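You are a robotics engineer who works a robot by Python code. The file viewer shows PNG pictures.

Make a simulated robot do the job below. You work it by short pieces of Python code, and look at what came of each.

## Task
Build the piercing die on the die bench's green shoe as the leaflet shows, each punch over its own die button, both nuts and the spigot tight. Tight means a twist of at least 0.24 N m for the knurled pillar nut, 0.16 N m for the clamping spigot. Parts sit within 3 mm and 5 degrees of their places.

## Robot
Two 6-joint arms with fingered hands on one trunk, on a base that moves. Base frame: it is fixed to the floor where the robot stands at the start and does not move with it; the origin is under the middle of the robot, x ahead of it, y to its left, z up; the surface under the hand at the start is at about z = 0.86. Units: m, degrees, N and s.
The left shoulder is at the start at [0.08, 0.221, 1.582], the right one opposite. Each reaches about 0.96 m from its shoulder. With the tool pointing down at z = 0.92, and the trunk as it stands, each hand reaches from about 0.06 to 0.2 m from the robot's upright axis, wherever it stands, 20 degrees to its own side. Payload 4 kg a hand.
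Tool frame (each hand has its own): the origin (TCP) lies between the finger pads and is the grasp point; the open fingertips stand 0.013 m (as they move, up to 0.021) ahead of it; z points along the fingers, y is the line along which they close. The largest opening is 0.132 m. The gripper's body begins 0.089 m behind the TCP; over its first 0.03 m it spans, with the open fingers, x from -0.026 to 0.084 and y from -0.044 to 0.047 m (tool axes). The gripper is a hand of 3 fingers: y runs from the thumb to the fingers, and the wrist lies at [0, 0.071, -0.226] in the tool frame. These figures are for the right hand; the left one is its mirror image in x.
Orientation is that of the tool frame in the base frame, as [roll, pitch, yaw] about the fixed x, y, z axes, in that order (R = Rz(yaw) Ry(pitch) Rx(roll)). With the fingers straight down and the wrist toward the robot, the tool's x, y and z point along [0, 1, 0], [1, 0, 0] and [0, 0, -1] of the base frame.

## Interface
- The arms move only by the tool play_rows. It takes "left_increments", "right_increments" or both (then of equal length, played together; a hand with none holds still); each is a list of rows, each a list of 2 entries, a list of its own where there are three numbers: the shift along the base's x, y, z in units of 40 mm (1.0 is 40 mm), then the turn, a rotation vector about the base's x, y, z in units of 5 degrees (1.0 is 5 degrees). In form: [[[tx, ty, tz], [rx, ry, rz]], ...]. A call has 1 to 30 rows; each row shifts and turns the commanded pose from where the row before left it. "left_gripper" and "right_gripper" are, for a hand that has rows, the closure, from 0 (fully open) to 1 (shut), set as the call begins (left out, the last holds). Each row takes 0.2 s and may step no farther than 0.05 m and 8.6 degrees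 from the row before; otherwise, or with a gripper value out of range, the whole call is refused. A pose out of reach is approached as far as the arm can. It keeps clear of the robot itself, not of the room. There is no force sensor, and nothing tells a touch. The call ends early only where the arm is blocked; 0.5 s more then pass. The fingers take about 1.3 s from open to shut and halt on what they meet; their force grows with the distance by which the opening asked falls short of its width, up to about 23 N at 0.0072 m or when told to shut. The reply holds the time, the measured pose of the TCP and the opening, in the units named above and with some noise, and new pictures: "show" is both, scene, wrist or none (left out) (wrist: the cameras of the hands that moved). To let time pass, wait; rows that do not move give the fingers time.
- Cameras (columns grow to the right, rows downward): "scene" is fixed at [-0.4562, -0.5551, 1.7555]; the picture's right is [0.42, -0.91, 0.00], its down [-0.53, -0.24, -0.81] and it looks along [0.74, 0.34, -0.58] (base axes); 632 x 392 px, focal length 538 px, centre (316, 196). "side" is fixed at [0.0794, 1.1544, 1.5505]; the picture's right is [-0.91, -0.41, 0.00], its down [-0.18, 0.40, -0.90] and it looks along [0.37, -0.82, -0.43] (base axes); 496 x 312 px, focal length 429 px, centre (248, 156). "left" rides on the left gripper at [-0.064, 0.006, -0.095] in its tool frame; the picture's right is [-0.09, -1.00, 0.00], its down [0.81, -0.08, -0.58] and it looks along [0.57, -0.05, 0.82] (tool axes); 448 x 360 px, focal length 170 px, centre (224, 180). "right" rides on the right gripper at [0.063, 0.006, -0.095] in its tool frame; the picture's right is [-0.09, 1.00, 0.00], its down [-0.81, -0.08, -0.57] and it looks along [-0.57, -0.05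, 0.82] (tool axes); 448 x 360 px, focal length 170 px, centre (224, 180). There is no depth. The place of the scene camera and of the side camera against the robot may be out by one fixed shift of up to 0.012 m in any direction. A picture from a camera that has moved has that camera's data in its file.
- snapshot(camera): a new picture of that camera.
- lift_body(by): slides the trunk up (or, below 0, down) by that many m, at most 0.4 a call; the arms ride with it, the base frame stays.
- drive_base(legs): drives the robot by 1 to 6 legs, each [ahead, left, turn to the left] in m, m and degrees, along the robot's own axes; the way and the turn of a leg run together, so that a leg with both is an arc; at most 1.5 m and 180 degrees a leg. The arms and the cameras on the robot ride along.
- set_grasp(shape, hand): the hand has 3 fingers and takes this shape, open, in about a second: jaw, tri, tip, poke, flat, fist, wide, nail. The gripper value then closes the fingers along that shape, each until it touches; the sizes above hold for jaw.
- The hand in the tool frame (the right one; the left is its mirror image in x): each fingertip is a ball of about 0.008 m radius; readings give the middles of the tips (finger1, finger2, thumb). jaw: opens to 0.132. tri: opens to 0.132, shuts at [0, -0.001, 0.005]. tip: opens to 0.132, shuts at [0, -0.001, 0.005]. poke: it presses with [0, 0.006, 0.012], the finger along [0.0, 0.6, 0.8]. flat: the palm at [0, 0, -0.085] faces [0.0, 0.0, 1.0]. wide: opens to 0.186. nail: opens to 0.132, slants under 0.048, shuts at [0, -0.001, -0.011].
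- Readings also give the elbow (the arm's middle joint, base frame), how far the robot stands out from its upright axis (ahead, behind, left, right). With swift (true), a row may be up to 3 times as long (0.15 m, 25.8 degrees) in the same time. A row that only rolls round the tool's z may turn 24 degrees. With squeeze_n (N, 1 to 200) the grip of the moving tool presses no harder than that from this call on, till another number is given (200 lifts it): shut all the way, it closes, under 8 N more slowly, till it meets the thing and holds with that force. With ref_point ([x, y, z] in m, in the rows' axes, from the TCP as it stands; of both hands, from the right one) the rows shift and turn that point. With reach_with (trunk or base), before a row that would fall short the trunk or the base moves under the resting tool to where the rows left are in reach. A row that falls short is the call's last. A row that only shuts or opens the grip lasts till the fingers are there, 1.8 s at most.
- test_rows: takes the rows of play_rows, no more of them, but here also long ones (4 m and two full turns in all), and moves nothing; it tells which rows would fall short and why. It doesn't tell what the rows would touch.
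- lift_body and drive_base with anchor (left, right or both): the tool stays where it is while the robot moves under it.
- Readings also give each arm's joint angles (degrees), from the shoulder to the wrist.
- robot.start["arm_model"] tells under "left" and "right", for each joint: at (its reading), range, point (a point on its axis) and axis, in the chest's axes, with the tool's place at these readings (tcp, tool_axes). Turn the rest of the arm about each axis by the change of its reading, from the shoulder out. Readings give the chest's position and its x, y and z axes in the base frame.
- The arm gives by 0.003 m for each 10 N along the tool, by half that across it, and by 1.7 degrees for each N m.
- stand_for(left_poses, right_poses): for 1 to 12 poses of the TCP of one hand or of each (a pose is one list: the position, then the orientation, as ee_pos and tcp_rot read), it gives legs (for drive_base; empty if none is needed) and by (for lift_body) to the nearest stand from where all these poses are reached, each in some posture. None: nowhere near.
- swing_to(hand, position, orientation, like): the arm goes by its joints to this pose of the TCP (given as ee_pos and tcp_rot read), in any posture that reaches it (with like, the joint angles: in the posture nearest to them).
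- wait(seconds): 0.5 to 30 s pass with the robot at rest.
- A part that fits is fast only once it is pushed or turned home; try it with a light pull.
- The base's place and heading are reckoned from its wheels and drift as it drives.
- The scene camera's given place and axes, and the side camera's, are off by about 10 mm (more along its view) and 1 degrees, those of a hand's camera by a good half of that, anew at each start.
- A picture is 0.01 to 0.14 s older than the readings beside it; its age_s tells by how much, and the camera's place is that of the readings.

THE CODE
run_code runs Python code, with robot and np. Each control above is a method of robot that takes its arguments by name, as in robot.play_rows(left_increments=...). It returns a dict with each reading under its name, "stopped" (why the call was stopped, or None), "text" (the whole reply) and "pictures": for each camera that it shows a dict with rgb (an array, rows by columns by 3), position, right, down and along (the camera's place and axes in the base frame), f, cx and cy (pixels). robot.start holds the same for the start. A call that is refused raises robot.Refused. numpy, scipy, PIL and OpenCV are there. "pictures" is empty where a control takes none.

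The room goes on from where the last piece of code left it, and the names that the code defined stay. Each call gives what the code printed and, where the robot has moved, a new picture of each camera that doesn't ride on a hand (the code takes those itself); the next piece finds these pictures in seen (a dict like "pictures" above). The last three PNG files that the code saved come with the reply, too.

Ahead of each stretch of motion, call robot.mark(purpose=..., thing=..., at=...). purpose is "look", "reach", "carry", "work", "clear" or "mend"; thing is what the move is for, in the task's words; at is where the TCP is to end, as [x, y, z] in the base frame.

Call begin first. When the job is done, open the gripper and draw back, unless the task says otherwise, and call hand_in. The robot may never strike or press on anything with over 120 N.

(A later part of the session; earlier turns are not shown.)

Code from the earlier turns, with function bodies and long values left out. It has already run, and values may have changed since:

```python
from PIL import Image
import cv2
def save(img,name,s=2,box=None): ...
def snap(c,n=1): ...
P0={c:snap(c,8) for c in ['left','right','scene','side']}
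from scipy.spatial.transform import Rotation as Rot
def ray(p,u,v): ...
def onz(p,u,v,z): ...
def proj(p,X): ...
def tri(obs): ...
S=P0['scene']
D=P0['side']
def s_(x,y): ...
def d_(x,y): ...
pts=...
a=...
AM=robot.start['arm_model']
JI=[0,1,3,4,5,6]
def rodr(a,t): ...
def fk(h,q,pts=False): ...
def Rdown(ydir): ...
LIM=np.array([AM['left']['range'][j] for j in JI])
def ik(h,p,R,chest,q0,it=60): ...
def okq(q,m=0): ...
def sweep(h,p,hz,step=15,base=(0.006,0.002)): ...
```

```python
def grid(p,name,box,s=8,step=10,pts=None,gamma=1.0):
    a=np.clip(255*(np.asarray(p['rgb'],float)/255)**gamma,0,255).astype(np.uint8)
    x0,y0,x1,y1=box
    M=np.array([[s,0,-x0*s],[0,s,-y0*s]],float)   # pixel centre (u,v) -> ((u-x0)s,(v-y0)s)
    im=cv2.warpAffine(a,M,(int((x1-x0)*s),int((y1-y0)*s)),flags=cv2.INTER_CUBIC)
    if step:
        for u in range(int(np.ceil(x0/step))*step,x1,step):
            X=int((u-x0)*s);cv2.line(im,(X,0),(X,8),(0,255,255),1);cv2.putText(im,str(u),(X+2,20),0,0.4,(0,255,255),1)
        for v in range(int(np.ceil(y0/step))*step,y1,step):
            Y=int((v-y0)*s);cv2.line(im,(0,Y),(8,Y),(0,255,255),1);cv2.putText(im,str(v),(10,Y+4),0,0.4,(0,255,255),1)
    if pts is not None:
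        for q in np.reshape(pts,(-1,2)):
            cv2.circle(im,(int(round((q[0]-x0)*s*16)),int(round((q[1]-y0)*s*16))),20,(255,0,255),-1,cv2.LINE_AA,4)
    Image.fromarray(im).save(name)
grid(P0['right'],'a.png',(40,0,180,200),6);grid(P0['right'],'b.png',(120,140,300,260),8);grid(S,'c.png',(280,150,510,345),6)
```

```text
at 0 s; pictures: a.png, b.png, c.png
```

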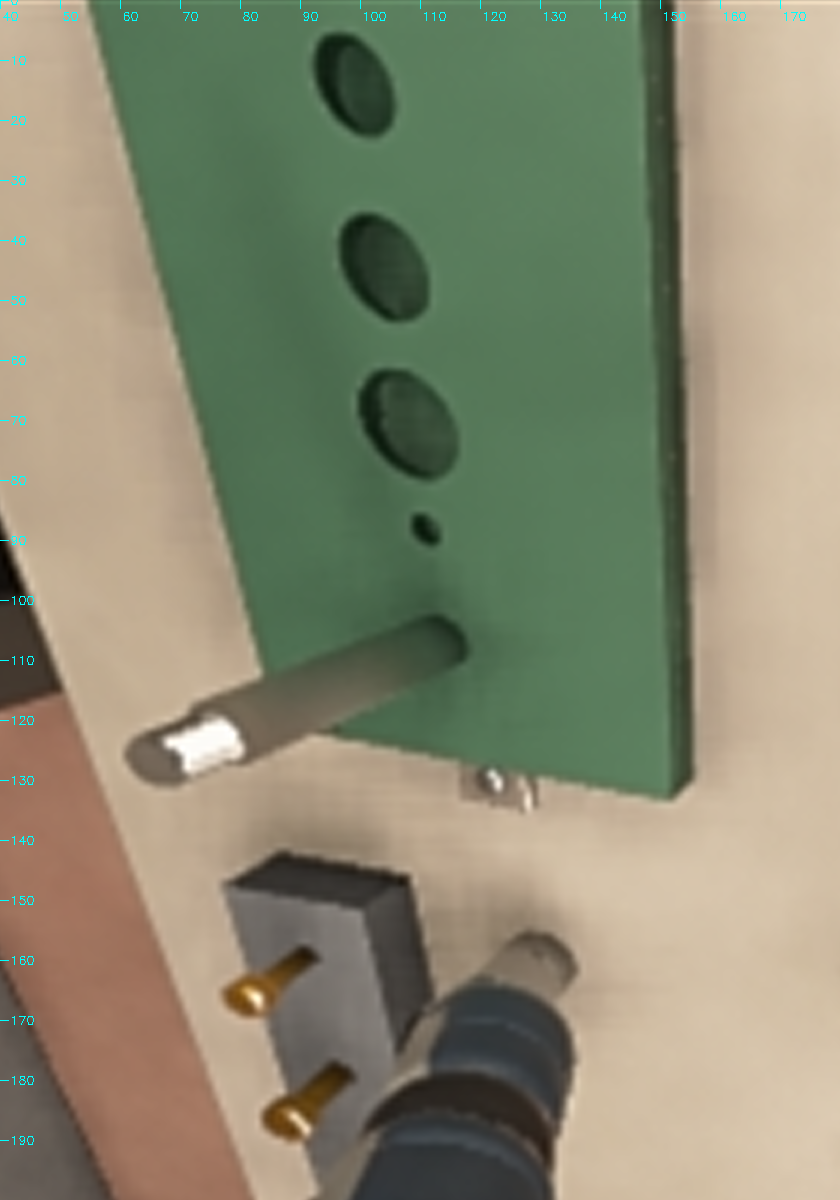

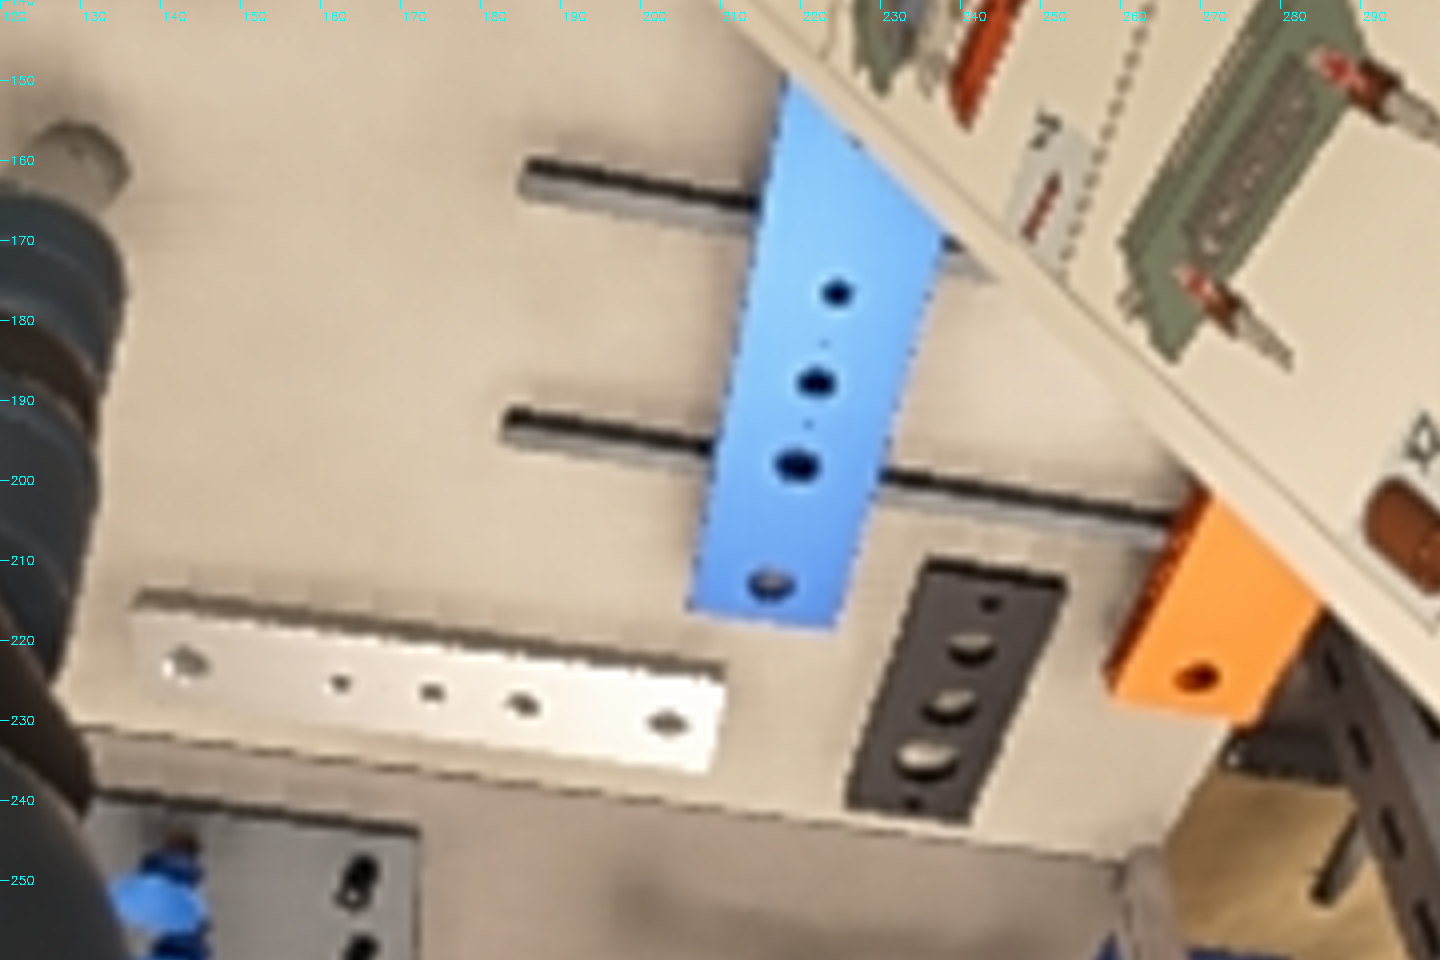

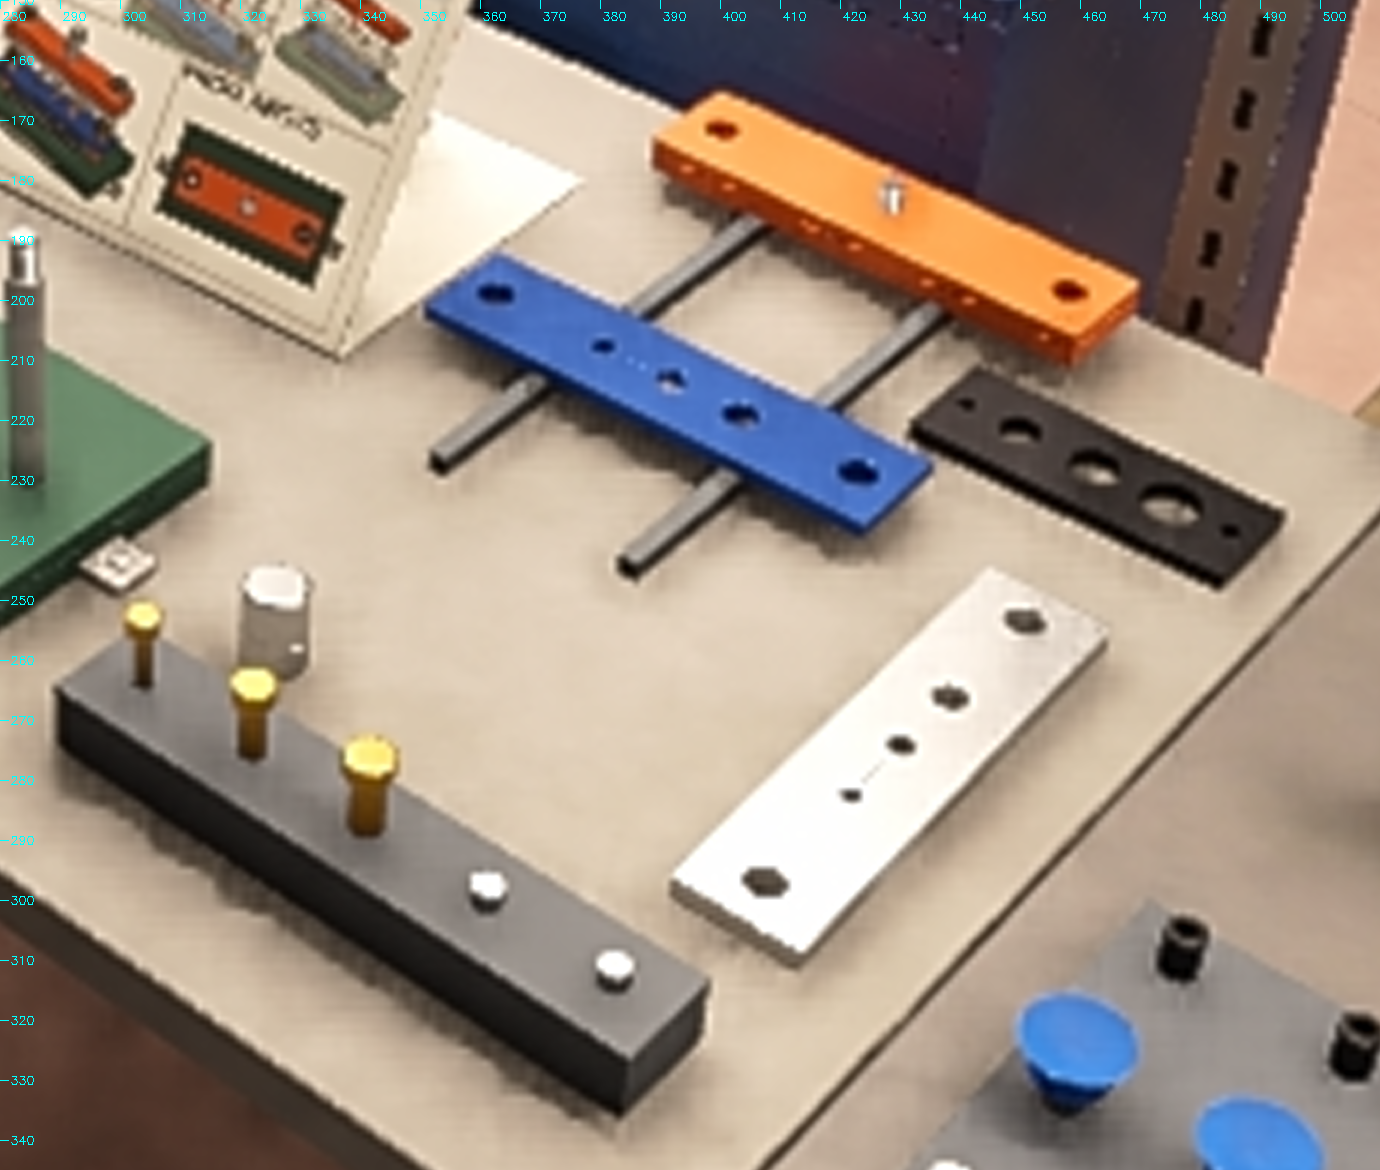

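```python
Rr=P0['right']
def c_(x,y): return (S,280+x/6+.5,150+y/6+.5)
def b_(x,y): return (Rr,120+x/8+.5,140+y/8+.5)
def a_(x,y): return (Rr,40+x/6+.5,y/6+.5)
L={'blue s':[c_(603,345),b_(837,292)],'blue m':[c_(671,379),b_(816,382)],'blue l':[c_(740,414),b_(797,465)],'blue R':[c_(857,471),b_(771,583)],
'blue cn':[c_(865,525),b_(689,609)],'blue cf':[c_(933,463),b_(835,629)],
'org R':[c_(1069,290),b_(1197,677)],'org cn':[c_(1073,339),b_(1113,695)],'org cf':[c_(1139,285),b_(1252,724)],
'blk d1':[c_(966,404),b_(990,603)],'blk s':[c_(1021,429),b_(971,650)],'blk m':[c_(1095,467),b_(949,706)],'blk l':[c_(1171,504),b_(927,762)],'blk d2':[c_(1230,531),b_(913,805)],
'blk c1':[c_(912,424),b_(922,572)],'blk c2':[c_(978,366),b_(1067,590)],
'wh near':[c_(765,881),b_(185,663)],'wh s':[c_(851,795),b_(340,683)],'wh m':[c_(901,744),b_(431,692)],'wh l':[c_(950,697),b_(524,704)],'wh far':[c_(1025,621),b_(667,722)],
'wh c1':[c_(990,566),b_(726,683)],'wh c2':[c_(1108,633),b_(711,774)],
'hole s':[s_(517,671),a_(355,85)],'hole m':[s_(555,694),a_(385,267)],'hole l':[s_(594,718),a_(408,423)],'dowR':[s_(624,736),a_(426,529)],'pil top':[s_(657,600),a_(160,758)],'shoe c3':[s_(782,739),a_(672,799)],'shoe c3b':[c_(210,479),a_(693,778)],
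'ps':[c_(143,617),a_(248,996)],'pm':[c_(254,684),a_(290,1119)]}
for k,o in L.items():
    X,e=tri(o);print(k,X,e)
```

```text
blue s [ 0.6684 -0.2323  0.8831] [array([-0.4,  0.2]), array([0.3, 0.4])]
blue m [ 0.6587 -0.2673  0.8818] [array([-0.4,  0.3]), array([0.3, 0.4])]
blue l [ 0.6487 -0.3024  0.8808] [array([-0.3,  0.2]), array([0.2, 0.3])]
blue R [ 0.6333 -0.3591  0.8793] [array([-0.3,  0.3]), array([0.2, 0.3])]
blue cn [ 0.6015 -0.3714  0.8779] [array([-0.4,  0.3]), array([0.2, 0.3])]
blue cf [ 0.654  -0.3871  0.8778] [array([-0.3,  0.3]), array([0.2, 0.3])]
org R [ 0.7876 -0.4141  0.8887] [array([-0.4,  0.5]), array([0.4, 0.5])]
org cn [ 0.7566 -0.4238  0.8859] [array([-0.2,  0.3]), array([0.2, 0.2])]
org cf [ 0.8094 -0.4428  0.8874] [array([0., 0.]), array([-0., -0.])]
blk d1 [ 0.7126 -0.3883  0.8686] [array([-0.3,  0.3]), array([0.2, 0.3])]
blk s [ 0.7048 -0.4145  0.8684] [array([-0.4,  0.4]), array([0.3, 0.3])]
blk m [ 0.6949 -0.4496  0.8663] [array([-0.3,  0.3]), array([0.2, 0.3])]
blk l [ 0.6841 -0.4848  0.866 ] [array([-0.2,  0.3]), array([0.1, 0.2])]
blk d2 [ 0.6762 -0.5114  0.867 ] [array([-0. ,  0.1]), array([0., 0.])]
blk c1 [ 0.6881 -0.3699  0.8687] [array([-0.4,  0.4]), array([0.3, 0.4])]
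blk c2 [ 0.7421 -0.3859  0.8678] [array([-0.5,  0.5]), array([0.4, 0.5])]
wh near [ 0.3982 -0.3913  0.869 ] [array([ 0.2, -0.1]), array([-0.1, -0.1])]
wh s [ 0.4551 -0.4082  0.8692] [array([ 0.2, -0.1]), array([-0.1, -0.1])]
wh m [ 0.4896 -0.4179  0.869 ] [array([-0.1,  0.1]), array([0.1, 0.1])]
wh l [ 0.5246 -0.4288  0.8685] [array([-0.1,  0.1]), array([0., 0.])]
wh far [ 0.5803 -0.4453  0.869 ] [array([-0.3,  0.2]), array([0.1, 0.2])]
wh c1 [ 0.6076 -0.424   0.8692] [array([-0.4,  0.3]), array([0.2, 0.3])]
wh c2 [ 0.592  -0.4789  0.8676] [array([ 0.5, -0.4]), array([-0.3, -0.4])]
hole s [0.5122 0.0754 0.8924] [array([2.5, 0.9]), array([-4.6, -6.2])]
hole m [0.5024 0.0416 0.8916] [array([2.3, 0.7]), array([-3.7, -4.6])]
hole l [0.492  0.0078 0.8908] [array([2. , 0.4]), array([-2.9, -3.3])]
dowR [ 0.4845 -0.0179  0.8903] [array([2. , 0.3]), array([-2.6, -2.8])]
pil top [ 0.4793 -0.0474  1.0091] [array([1.5, 0.2]), array([-3.1, -2.4])]
shoe c3 [ 0.5286 -0.1065  0.8865] [array([ 1. , -0.1]), array([-0.9, -1.1])]
shoe c3b [ 0.5295 -0.106   0.8671] [array([ 1. , -0.1]), array([-0.9, -1. ])]
ps [ 0.3791 -0.1474  0.9249] [array([1.4, 0. ]), array([-1.5, -1.2])]
pm [ 0.3638 -0.2003  0.9238] [array([ 1.2, -0.1]), array([-1.1, -0.9])]
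at 0 s; pictures: none, as the robot has not moved
```

```python
TH=-16.4
e1=np.array([np.cos(np.radians(TH)),np.sin(np.radians(TH)),0]);e2=np.array([-e1[1],e1[0],0]);ez=np.array([0,0,1.])
C=np.array([0.499,0.044,0.889])
def Rz(d): return Rot.from_euler('z',d,degrees=True).as_matrix()
W0={h:fk(h,[AM[h]['at'][j] for j in JI],True) for h in AM}
def aik(h,p,R,base,hz):
    """analytic-ish start + numeric refine; base=(x,y,heading)"""
    B=Rz(base[2]);ch=np.array([base[0],base[1],hz])+B@np.array([0.0036,0.0028,0])
    pl=B.T@(np.array(p)-ch);Rl=B.T@R
    T,A,o,ax=W0[h]
    # wrist centre in tool frame
    wl=WR[h];w=pl+Rl@wl;sh=o[1];d=w-sh
    r=np.hypot(d[0],d[1]);D=np.linalg.norm(d);L1,L2=0.377,0.344
    if D>L1+L2-0.002: return None
    el=np.pi-np.arccos((L1*L1+L2*L2-D*D)/(2*L1*L2));pit=np.arctan2(r,-d[2])-np.arctan2(L2*np.sin(el),L1+L2*np.cos(el))
    az=np.arctan2(d[1],d[0])
    q=np.array([np.degrees(az)*(1 if h=='left' else -1),np.degrees(pit)+OFF[h][0],np.degrees(el)+OFF[h][1],0,-90,0])
    best=None
    T2,A2,o2,ax2=fk(h,q,True)
    a6=Rl@(A.T@ax[5])
    # q4,q5 from a6
    f=ax2[3];g=ax2[4];k=np.cross(f,g)
    c5=a6@f
    ref=ax2[5]-f*(ax2[5]@f);tg=a6-f*c5
    q[3]=np.degrees(np.arctan2(np.cross(ref,tg)@f,ref@tg));q[4]=-np.degrees(np.arccos(np.clip(c5,-1,1)))
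    T2,A2,o2,ax2=fk(h,q,True)
    q[5]=np.degrees(Rot.from_matrix(Rl@A2.T).as_rotvec()@ax2[5])
    return q
WR={};OFF={}
for h in AM:
    T,A,o,ax=W0[h]
    M=sum(np.eye(3)-np.outer(ax[k],ax[k]) for k in(3,4,5));b=sum((np.eye(3)-np.outer(ax[k],ax[k]))@o[k] for k in (3,4,5));w=np.linalg.solve(M,b)
    WR[h]=A.T@(w-T)
    u=o[2]-o[1];v=w-o[2]
    pit=np.degrees(np.arctan2(np.hypot(u[0],u[1]),-u[2]));p2=np.degrees(np.arctan2(np.hypot(v[0],v[1]),-v[2]))
    OFF[h]=(AM[h]['at'][1]-pit,AM[h]['at'][3]-(p2-pit))
    print(h,WR[h],np.linalg.norm(u),np.linalg.norm(v),OFF[h],A.T@ax[5],ax[3]@v/np.linalg.norm(v))
print(aik('right',[0.497,0.046,0.92],Rdown(150),(0.0024,-0.0009,0),1.45),aik('left',robot.start['left_ee_pos'],Rot.from_euler('xyz',robot.start['left_tcp_rot'],degrees=True).as_matrix(),(0.0024,-0.0009,0),1.5818))
```

```text
left [ 0.      0.0707 -0.2256] 0.3769296353432561 0.34409599761736076 (np.float64(-6.003824521160475), np.float64(12.112913972315923)) [ 0.      0.6428 -0.766 ] -0.9938952961681513
right [ 0.      0.0707 -0.2257] 0.3769703436611427 0.34402564143856257 (np.float64(-6.0136840481263505), np.float64(12.108920768665321)) [ 0.     -0.6428  0.7661] 0.9939044099762239
[ -40.2956   13.5845   90.9732  -37.1422  -89.1978 -114.4141] [  17.799    37.4257   67.3657  -13.6232 -114.644   -19.1774]
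at 0 s; pictures: none, as the robot has not moved
```

```python
def marg(h,p,R,base,hz):
    q=aik(h,p,R,base,hz)
    if q is None: return -50
    m=np.minimum(q-LIM[:,0],LIM[:,1]-q); m[2]=min(q[2]-25,147-q[2])
    return m.min()
def bz(p,z): return [p[0],p[1],z]
YB=180+TH
tasks={
'blk pick':('right',[([0.695,-0.45,0.865],YB),([0.695,-0.45,0.93],YB)]),
'plate place':('right',[(bz(C,0.89),YB),(bz(C,1.04),YB)]),
'blue pick':('right',[([0.659,-0.267,0.875],YB),([0.659,-0.267,0.93],YB)]),
'org pick':('right',[([0.815,-0.322,0.875],YB),([0.815,-0.322,0.93],YB)]),
'wh pick':('right',[([0.49,-0.418,0.865],YB-90),([0.49,-0.418,0.93],YB-90)]),
'wh place':('right',[(bz(C,0.96),TH),(bz(C,1.04),TH)]),
'dowR right':('right',[(bz(C-0.064*e2,0.90),TH),(bz(C-0.064*e2,0.95),TH)]),
'dowL':('right',[(bz(C+0.064*e2,0.90),YB),(bz(C+0.064*e2,0.95),YB)]),
'dowR left':('left',[(bz(C-0.064*e2,0.90),YB),(bz(C-0.064*e2,0.95),YB)]),
'dow pick':('right',[([0.31,-0.36,0.90],YB),([0.325,-0.307,0.95],YB)]),
'tray far':('left',[([0.68,0.375,0.90],YB),([0.56,0.45,0.89],YB),([0.68,0.375,0.97],YB)]),
'left shoe':('left',[(bz(C+0.095*e2,0.93),YB),(bz(C-0.095*e2,1.05),YB)]),
}
HZ=np.arange(1.2,1.59,0.02)
def report(base,verbose=True):
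    out={}
    for k,(h,ps) in tasks.items():
        ms=np.array([min(marg(h,p,Rdown(y),base,hz) for p,y in ps) for hz in HZ])
        ok=HZ[ms>2]
        out[k]=ms.max()
        if verbose: print('  %-12s best %5.1f at %.2f  ok'%(k,ms.max(),HZ[ms.argmax()]),(round(ok.min(),2),round(ok.max(),2)) if len(ok) else None)
    return out
for base in [(0,0,0),(0,-0.1,0),(-0.03,-0.17,0),(-0.02,-0.15,-16),(-0.05,-0.2,-16),(0.0,-0.2,-16)]:
    print(base);report(base)
```

```text
(0, 0, 0)
  blk pick     best  -1.7 at 1.50  ok None
  plate place  best  35.0 at 1.58  ok (np.float64(1.34), np.float64(1.58))
  blue pick    best  12.0 at 1.58  ok (np.float64(1.26), np.float64(1.58))
  org pick     best   2.8 at 1.32  ok (np.float64(1.3), np.float64(1.32))
  wh pick      best  28.8 at 1.58  ok (np.float64(1.38), np.float64(1.58))
  wh place     best  -9.0 at 1.58  ok None
  dowR right   best  -1.3 at 1.58  ok None
  dowL         best  39.7 at 1.52  ok (np.float64(1.22), np.float64(1.58))
  dowR left    best  13.3 at 1.58  ok (np.float64(1.26), np.float64(1.58))
  dow pick     best  -2.3 at 1.58  ok None
  tray far     best  29.1 at 1.48  ok (np.float64(1.2), np.float64(1.56))
  left shoe    best   0.6 at 1.58  ok None
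(0, -0.1, 0)
  blk pick     best  -1.0 at 1.52  ok None
  plate place  best  28.9 at 1.54  ok (np.float64(1.3), np.float64(1.58))
  blue pick    best  23.7 at 1.54  ok (np.float64(1.2), np.float64(1.58))
  org pick     best  11.3 at 1.32  ok (np.float64(1.2), np.float64(1.34))
  wh pick      best  19.9 at 1.58  ok (np.float64(1.44), np.float64(1.58))
  wh place     best   0.0 at 1.58  ok None
  dowR right   best   4.4 at 1.56  ok (np.float64(1.56), np.float64(1.58))
  dowL         best  31.0 at 1.44  ok (np.float64(1.2), np.float64(1.54))
  dowR left    best  -3.9 at 1.58  ok None
  dow pick     best   6.9 at 1.58  ok (np.float64(1.42), np.float64(1.58))
  tray far     best  34.3 at 1.40  ok (np.float64(1.2), np.float64(1.5))
  left shoe    best   0.4 at 1.58  ok None
(-0.03, -0.17, 0)
  blk pick     best   7.8 at 1.48  ok (np.float64(1.24), np.float64(1.5))
  plate place  best  22.6 at 1.46  ok (np.float64(1.22), np.float64(1.5))
  blue pick    best  27.2 at 1.46  ok (np.float64(1.2), np.float64(1.54))
  org pick     best   5.0 at 1.20  ok (np.float64(1.2), np.float64(1.2))
  wh pick      best  15.8 at 1.58  ok (np.float64(1.48), np.float64(1.58))
  wh place     best  -3.4 at 1.46  ok None
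  dowR right   best   2.1 at 1.48  ok (np.float64(1.48), np.float64(1.48))
  dowL         best  25.2 at 1.32  ok (np.float64(1.2), np.float64(1.4))
  dowR left    best   3.0 at 1.58  ok (np.float64(1.54), np.float64(1.58))
  dow pick     best  35.4 at 1.58  ok (np.float64(1.36), np.float64(1.58))
  tray far     best  26.3 at 1.28  ok (np.float64(1.2), np.float64(1.38))
  left shoe    best  -4.1 at 1.58  ok None
(-0.02, -0.15, -16)
  blk pick     best   6.5 at 1.40  ok (np.float64(1.2), np.float64(1.4))
  plate place  best  22.7 at 1.40  ok (np.float64(1.2), np.float64(1.46))
  blue pick    best  24.1 at 1.40  ok (np.float64(1.2), np.float64(1.46))
  org pick     best -50.0 at 1.20  ok None
  wh pick      best  15.9 at 1.56  ok (np.float64(1.46), np.float64(1.58))
  wh place     best -10.4 at 1.32  ok None
  dowR right   best  -1.2 at 1.42  ok None
  dowL         best  21.7 at 1.20  ok (np.float64(1.2), np.float64(1.32))
  dowR left    best   3.2 at 1.58  ok (np.float64(1.54), np.float64(1.58))
  dow pick     best  28.4 at 1.58  ok (np.float64(1.28), np.float64(1.58))
  tray far     best  31.2 at 1.40  ok (np.float64(1.2), np.float64(1.48))
  left shoe    best  -5.1 at 1.58  ok None
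(-0.05, -0.2, -16)
  blk pick     best  10.2 at 1.32  ok (np.float64(1.2), np.float64(1.34))
  plate place  best  18.9 at 1.24  ok (np.float64(1.2), np.float64(1.32))
  blue pick    best  24.1 at 1.30  ok (np.float64(1.2), np.float64(1.38))
  org pick     best -50.0 at 1.20  ok None
  wh pick      best  11.3 at 1.52  ok (np.float64(1.46), np.float64(1.54))
  wh place     best -50.0 at 1.20  ok None
  dowR right   best  -7.0 at 1.26  ok None
  dowL         best -50.0 at 1.20  ok None
  dowR left    best  14.7 at 1.58  ok (np.float64(1.28), np.float64(1.58))
  dow pick     best  38.1 at 1.58  ok (np.float64(1.28), np.float64(1.58))
  tray far     best  25.1 at 1.28  ok (np.float64(1.2), np.float64(1.38))
  left shoe    best   5.1 at 1.58  ok (np.float64(1.48), np.float64(1.58))
(0.0, -0.2, -16)
  blk pick     best  11.6 at 1.42  ok (np.float64(1.2), np.float64(1.44))
  plate place  best  19.2 at 1.36  ok (np.float64(1.2), np.float64(1.4))
  blue pick    best  27.7 at 1.40  ok (np.float64(1.2), np.float64(1.46))
  org pick     best -50.0 at 1.20  ok None
  wh pick      best  13.7 at 1.58  ok (np.float64(1.5), np.float64(1.58))
  wh place     best  -8.0 at 1.22  ok None
  dowR right   best  -2.1 at 1.38  ok None
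  dowL         best   5.8 at 1.20  ok (np.float64(1.2), np.float64(1.22))
  dowR left    best  15.4 at 1.58  ok (np.float64(1.28), np.float64(1.58))
  dow pick     best  41.2 at 1.58  ok (np.float64(1.3), np.float64(1.58))
  tray far     best  28.7 at 1.38  ok (np.float64(1.2), np.float64(1.46))
  left shoe    best   4.6 at 1.58  ok (np.float64(1.5), np.float64(1.58))
at 0 s; pictures: none, as the robot has not moved
```

```python
import time
t0=time.time()
keys=['blk pick','plate place','org pick','wh pick','wh place','dowR right']
HZ=np.arange(1.26,1.59,0.04)
for bx in (-0.03,0.0,0.03,0.06,0.09):
    for by in (-0.1,-0.14,-0.18,-0.22):
        o=[]
        for k in keys:
            h,ps=tasks[k]
            o.append(max(min(marg(h,p,Rdown(y),(bx,by,0),hz) for p,y in ps) for hz in HZ))
        print(bx,by,np.round(o,1))
print(time.time()-t0)
```

```text
-0.03 -0.1 [-1.  26.8 -2.3 21.1 -1.7  3.5]
-0.03 -0.14 [  3.9  23.1 -50.   17.9  -2.9   1.4]
-0.03 -0.18 [  8.2  20.4 -50.   15.1  -5.6   0.4]
-0.03 -0.22 [ 12.8  18.9 -50.   12.5  -6.4   0.3]
0.0 -0.1 [-1.4 28.9 11.3 19.9  0.   4.2]
0.0 -0.14 [ 3.7 24.7 14.  16.6  0.7  5.4]
0.0 -0.18 [ 8.7 21.5 17.2 13.5 -4.1  3.8]
0.0 -0.22 [13.8 19.5 13.4 10.7 -2.2  3.2]
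0.03 -0.1 [-1.9 26.2 12.7 19.2 -0.7  5.9]
0.03 -0.14 [ 3.8 25.3 15.  15.7 -0.6  6.4]
0.03 -0.18 [ 9.5 23.1 18.9 12.3 -1.5  8.1]
0.03 -0.22 [15.1 20.5 20.9  9.2 -0.5  7. ]
0.06 -0.1 [-2.5 28.7 13.1 19.  -1.9  4.7]
0.06 -0.14 [ 4.  24.  17.4 15.1  2.5  8.6]
0.06 -0.18 [10.5 20.2 19.5 11.4  1.9  6.6]
0.06 -0.22 [16.9 17.5 23.6  8.   2.3  8. ]
0.09 -0.1 [-3.8 26.1 13.8 19.  -2.5  4.2]
0.09 -0.14 [ 2.9 25.1 18.4 14.8  1.5  7.9]
0.09 -0.18 [ 9.6 22.1 21.3 10.8  6.1 12. ]
0.09 -0.22 [16.2 19.  24.9  7.   5.9 10.3]
1.0204236507415771
at 0 s; pictures: none, as the robot has not moved
```

```python
grid(S,'a.png',(0,150,440,392),3,20,gamma=0.6);grid(D,'b.png',(250,60,496,312),5,20,gamma=0.6)
print(onz(S,385,368,0.86),onz(S,105,168,0.86),onz(S,521,228,0.86))
```

```text
[ 0.2045 -0.4027  0.86  ] [0.5411 0.6131 0.86  ] [ 0.7695 -0.5879  0.86  ]
at 0 s; pictures: a.png, b.png
```

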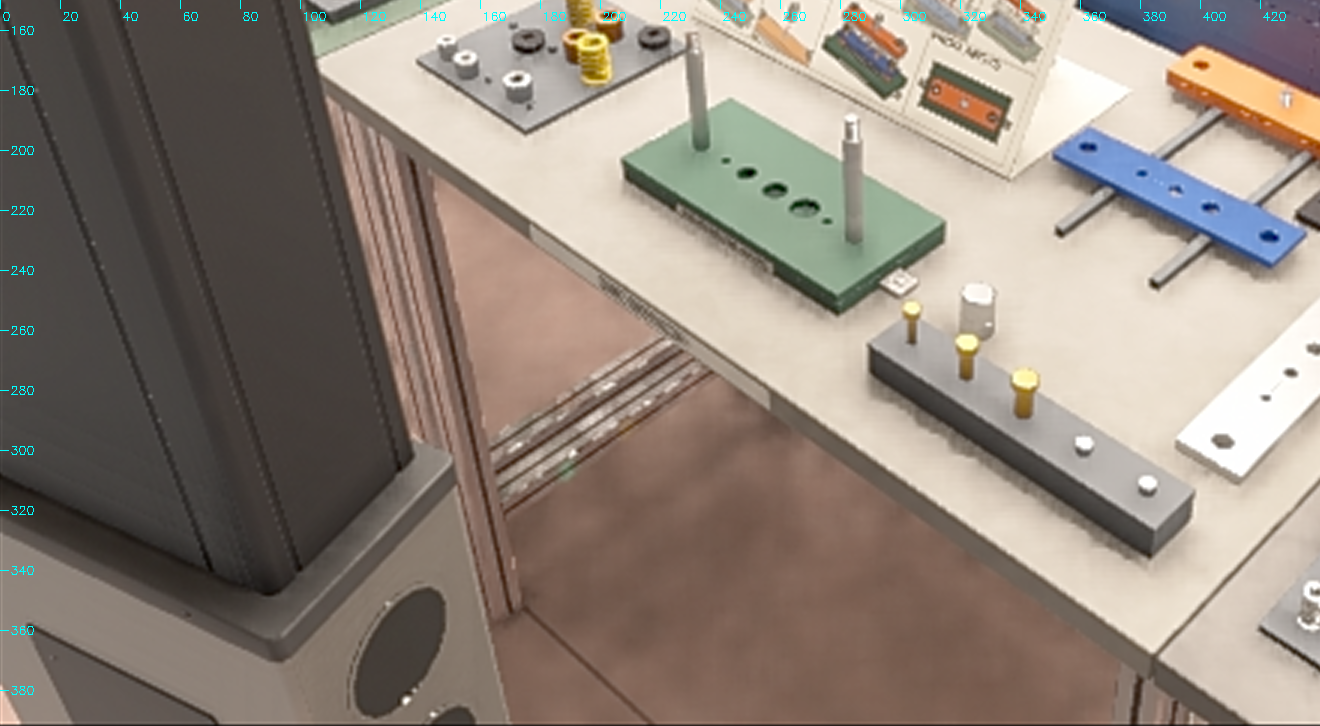

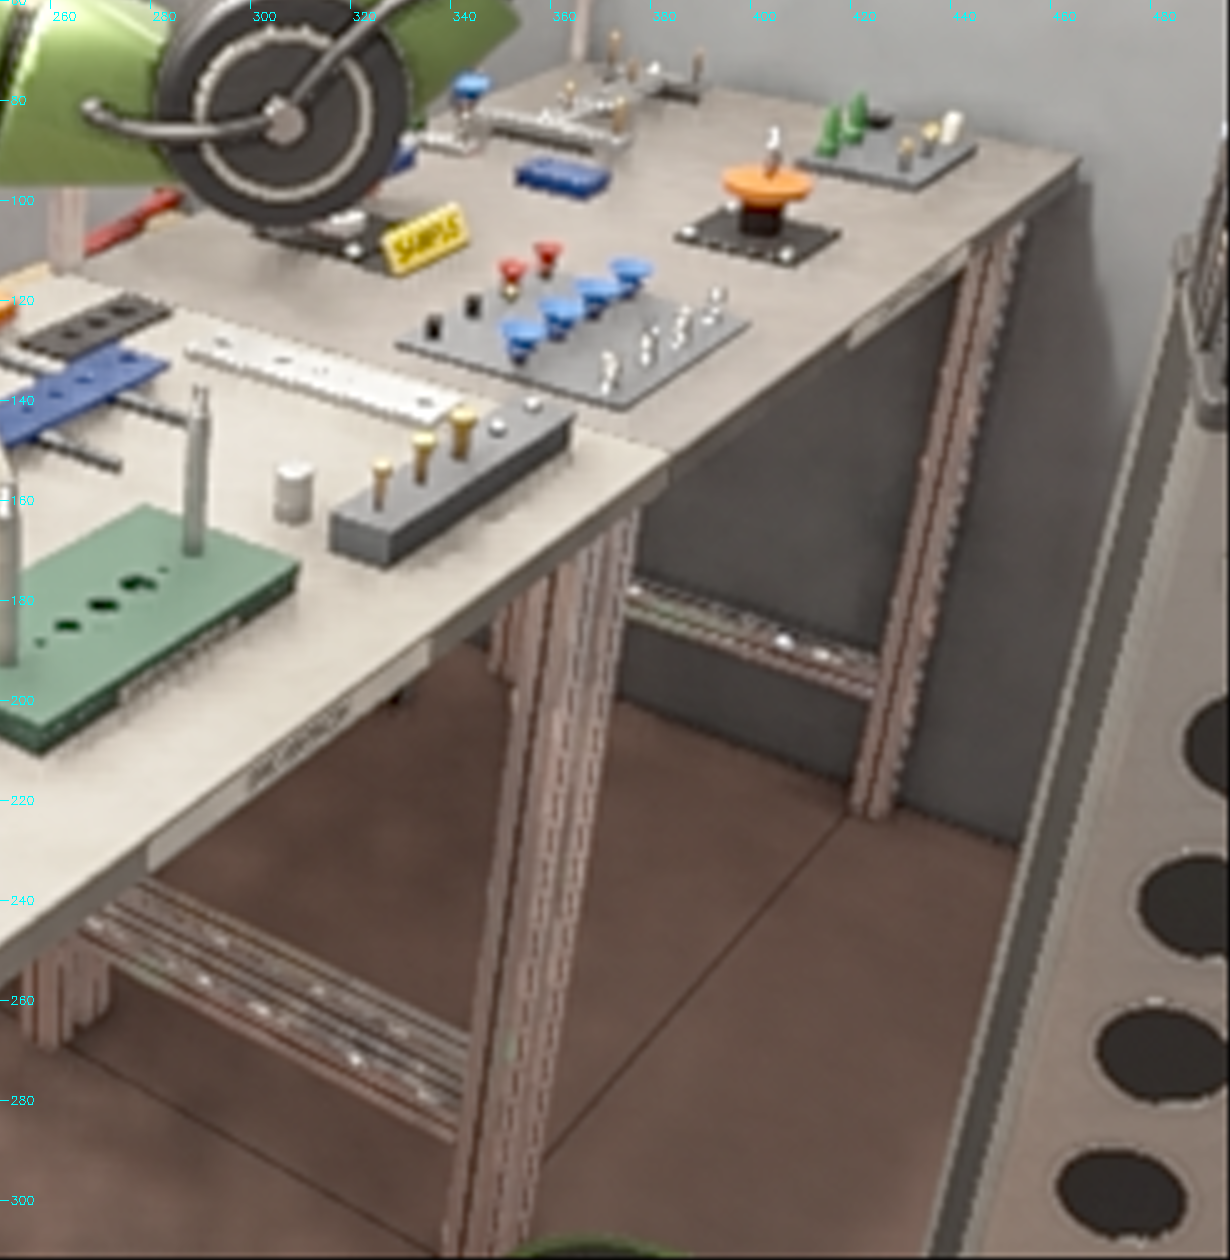

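```python
grid(Rr,'a.png',(0,0,120,260),5,20,gamma=0.5);grid(D,'b.png',(280,220,496,312),6,20,gamma=0.5)
for z in (0.1,0.2,0.3,0.4):print(z,onz(D,366,308,z),onz(Rr,19,38,z),onz(Rr,0,64,z),onz(Rr,0,112,z))
print(onz(S,168,357,0),onz(D,429,223,0))
# front edge of the bench
for u,v in [(385,368),(257,281),(177,226),(107,173)]:
    X=onz(S,u,v,0.865);print(X,X@e1,X@e2)
for u,v in [(383,150),(335,187),(279,230)]:
    X=onz(D,u,v,0.865);print(X,X@e1,X@e2)
```

```text
0.1 [ 0.1841 -0.3768  0.1   ] [-0.3463  0.1869  0.1   ] [-0.5357  0.0943  0.1   ] [-0.7481 -0.1378  0.1   ]
0.2 [ 0.1769 -0.2712  0.2   ] [-0.2545  0.1703  0.2   ] [-0.427  0.086  0.2  ] [-0.6206 -0.1256  0.2   ]
0.3 [ 0.1697 -0.1657  0.3   ] [-0.1627  0.1537  0.3   ] [-0.3184  0.0776  0.3   ] [-0.493  -0.1133  0.3   ]
0.4 [ 0.1624 -0.0601  0.4   ] [-0.0709  0.1372  0.4   ] [-0.2097  0.0693  0.4   ] [-0.3655 -0.101   0.4   ]
[0.5323 0.5385 0.    ] [-0.0413 -1.3659  0.    ]
[ 0.2008 -0.4036  0.865 ] 0.30662810402682006 -0.33046911918428534
[ 0.3056 -0.0562  0.865 ] 0.30903878624470604 0.03233004282993807
[0.3954 0.2359 0.865 ] 0.3126662648557294 0.33792294372459514
[0.5164 0.5815 0.865 ] 0.3311976075707043 0.7036011337509741
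[ 0.2153 -0.4047  0.865 ] 0.32084786530935405 -0.327428210479358
[ 0.3137 -0.0515  0.865 ] 0.31542086806154573 0.03919567777742313
[0.3958 0.242  0.865 ] 0.31136168580824886 0.3439490058535565
at 0 s; pictures: a.png, b.png
```

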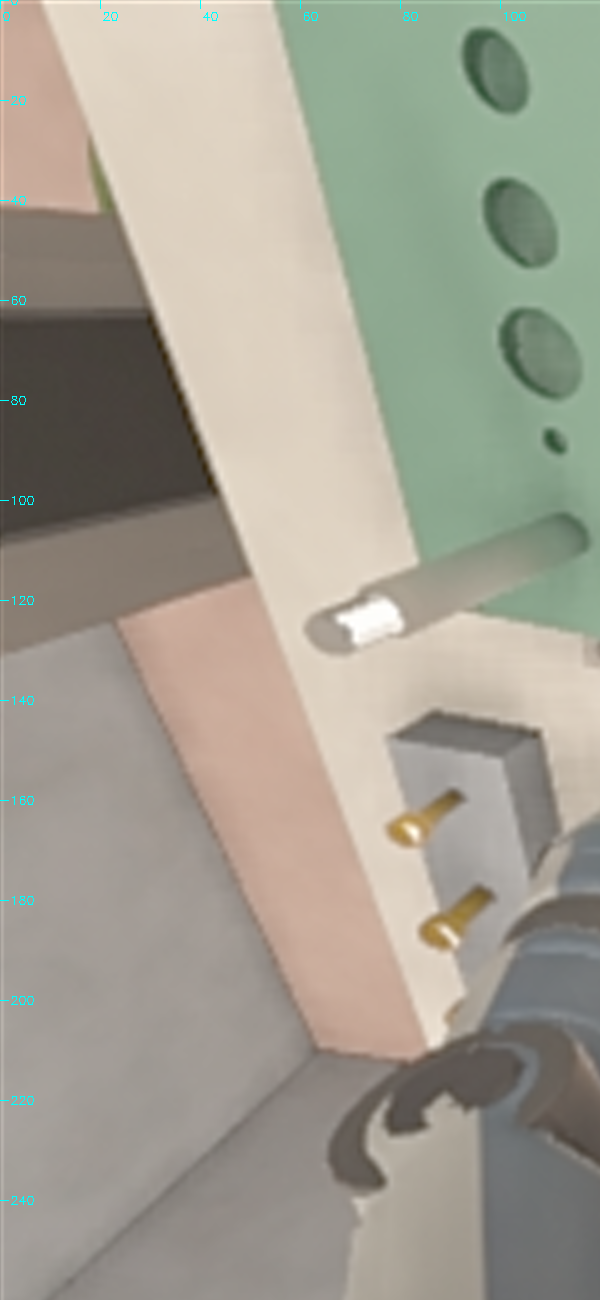

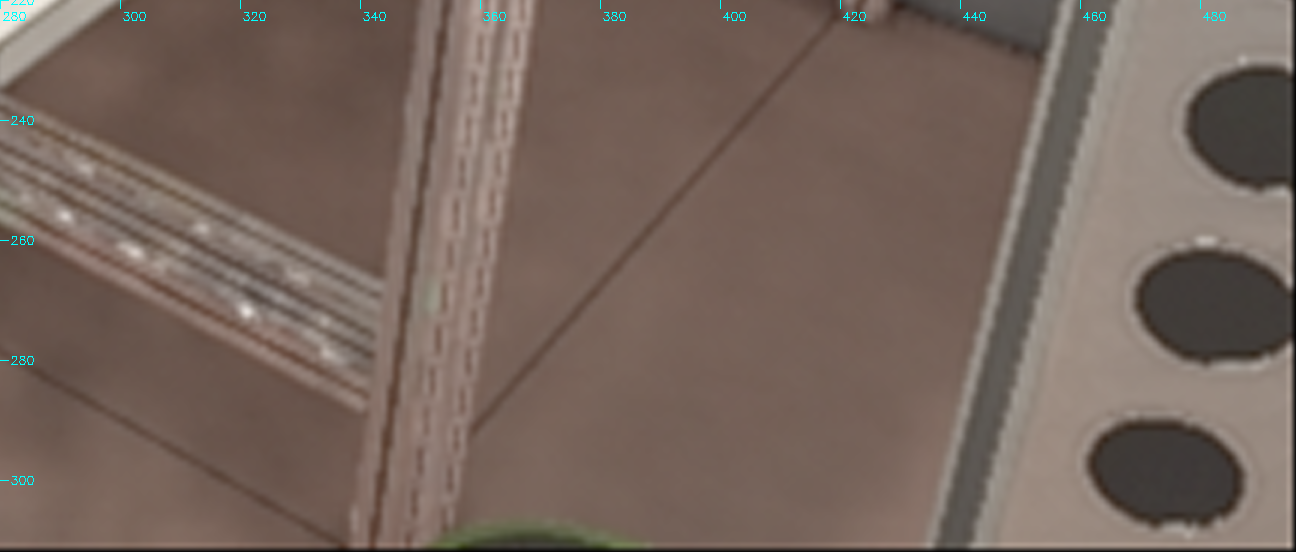

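```python
for i in range(5):
    r=robot.snapshot(camera='left');p=r['pictures']['left']
    print(r['time'],r['left_ee_pos'],r['left_tcp_rot'],r['left_fingertips'],p['position'],p['along'],r['chest position'],r['left_joint angles'])
print(r.keys(), type(p['position']), repr(p['position'][0]))
a=robot.snapshot(camera='right')['pictures']['right']['rgb'].astype(float);print('noise',(a-P0['right']['rgb']).std())
grid(D,'a.png',(100,0,220,190),7,10,gamma=0.7);grid(S,'b.png',(270,0,380,135),8,10,gamma=0.7);grid(P0['left'],'c.png',(260,0,448,140),7,10)
```

```text
Traceback (most recent call last):
  File "code12", line 4, in <module>
    print(r['time'],r['left_ee_pos'],r['left_tcp_rot'],r['left_fingertips'],p['position'],p['along'],r['chest position'],r['left_joint angles'])
          ~^^^^^^^^
KeyError: 'time'
at 0 s; pictures: none, as the robot has not moved
```

```python
print(r.keys(), r['text'])
for i in range(5):
    r=robot.snapshot(camera='left');p=r['pictures']['left']
    print(p['position'].tolist(),p['along'].tolist(),p['right'].tolist())
a=robot.snapshot(camera='right')['pictures']['right']['rgb'].astype(float);print('noise',(a-P0['right']['rgb']).std())
print(robot.start['left_ee_pos'],robot.start['left_tcp_rot'], [m for m in dir(robot) if not m.startswith('_')])
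grid(D,'a.png',(100,0,220,190),7,10,gamma=0.7);grid(S,'b.png',(270,0,380,135),8,10,gamma=0.7);grid(P0['left'],'c.png',(260,0,448,140),7,10)
```

```text
dict_keys(['stopped', 'text', 'taken', 'pictures']) taken
[0.656, 0.3663, 1.2066] [0.2978, 0.6998, -0.6493] [-0.8852, -0.0522, -0.4623]
[0.656, 0.3663, 1.2066] [0.2978, 0.6998, -0.6493] [-0.8852, -0.0522, -0.4623]
[0.656, 0.3663, 1.2066] [0.2978, 0.6998, -0.6493] [-0.8852, -0.0522, -0.4623]
[0.656, 0.3663, 1.2066] [0.2978, 0.6998, -0.6493] [-0.8852, -0.0522, -0.4623]
[0.656, 0.3663, 1.2066] [0.2978, 0.6998, -0.6493] [-0.8852, -0.0522, -0.4623]
noise 1.0541589344884255
[0.6883, 0.4439, 1.1307] [153.0, -9.4, 92.2] ['Refused', 'start']
at 0 s; pictures: a.png, b.png, c.png
```

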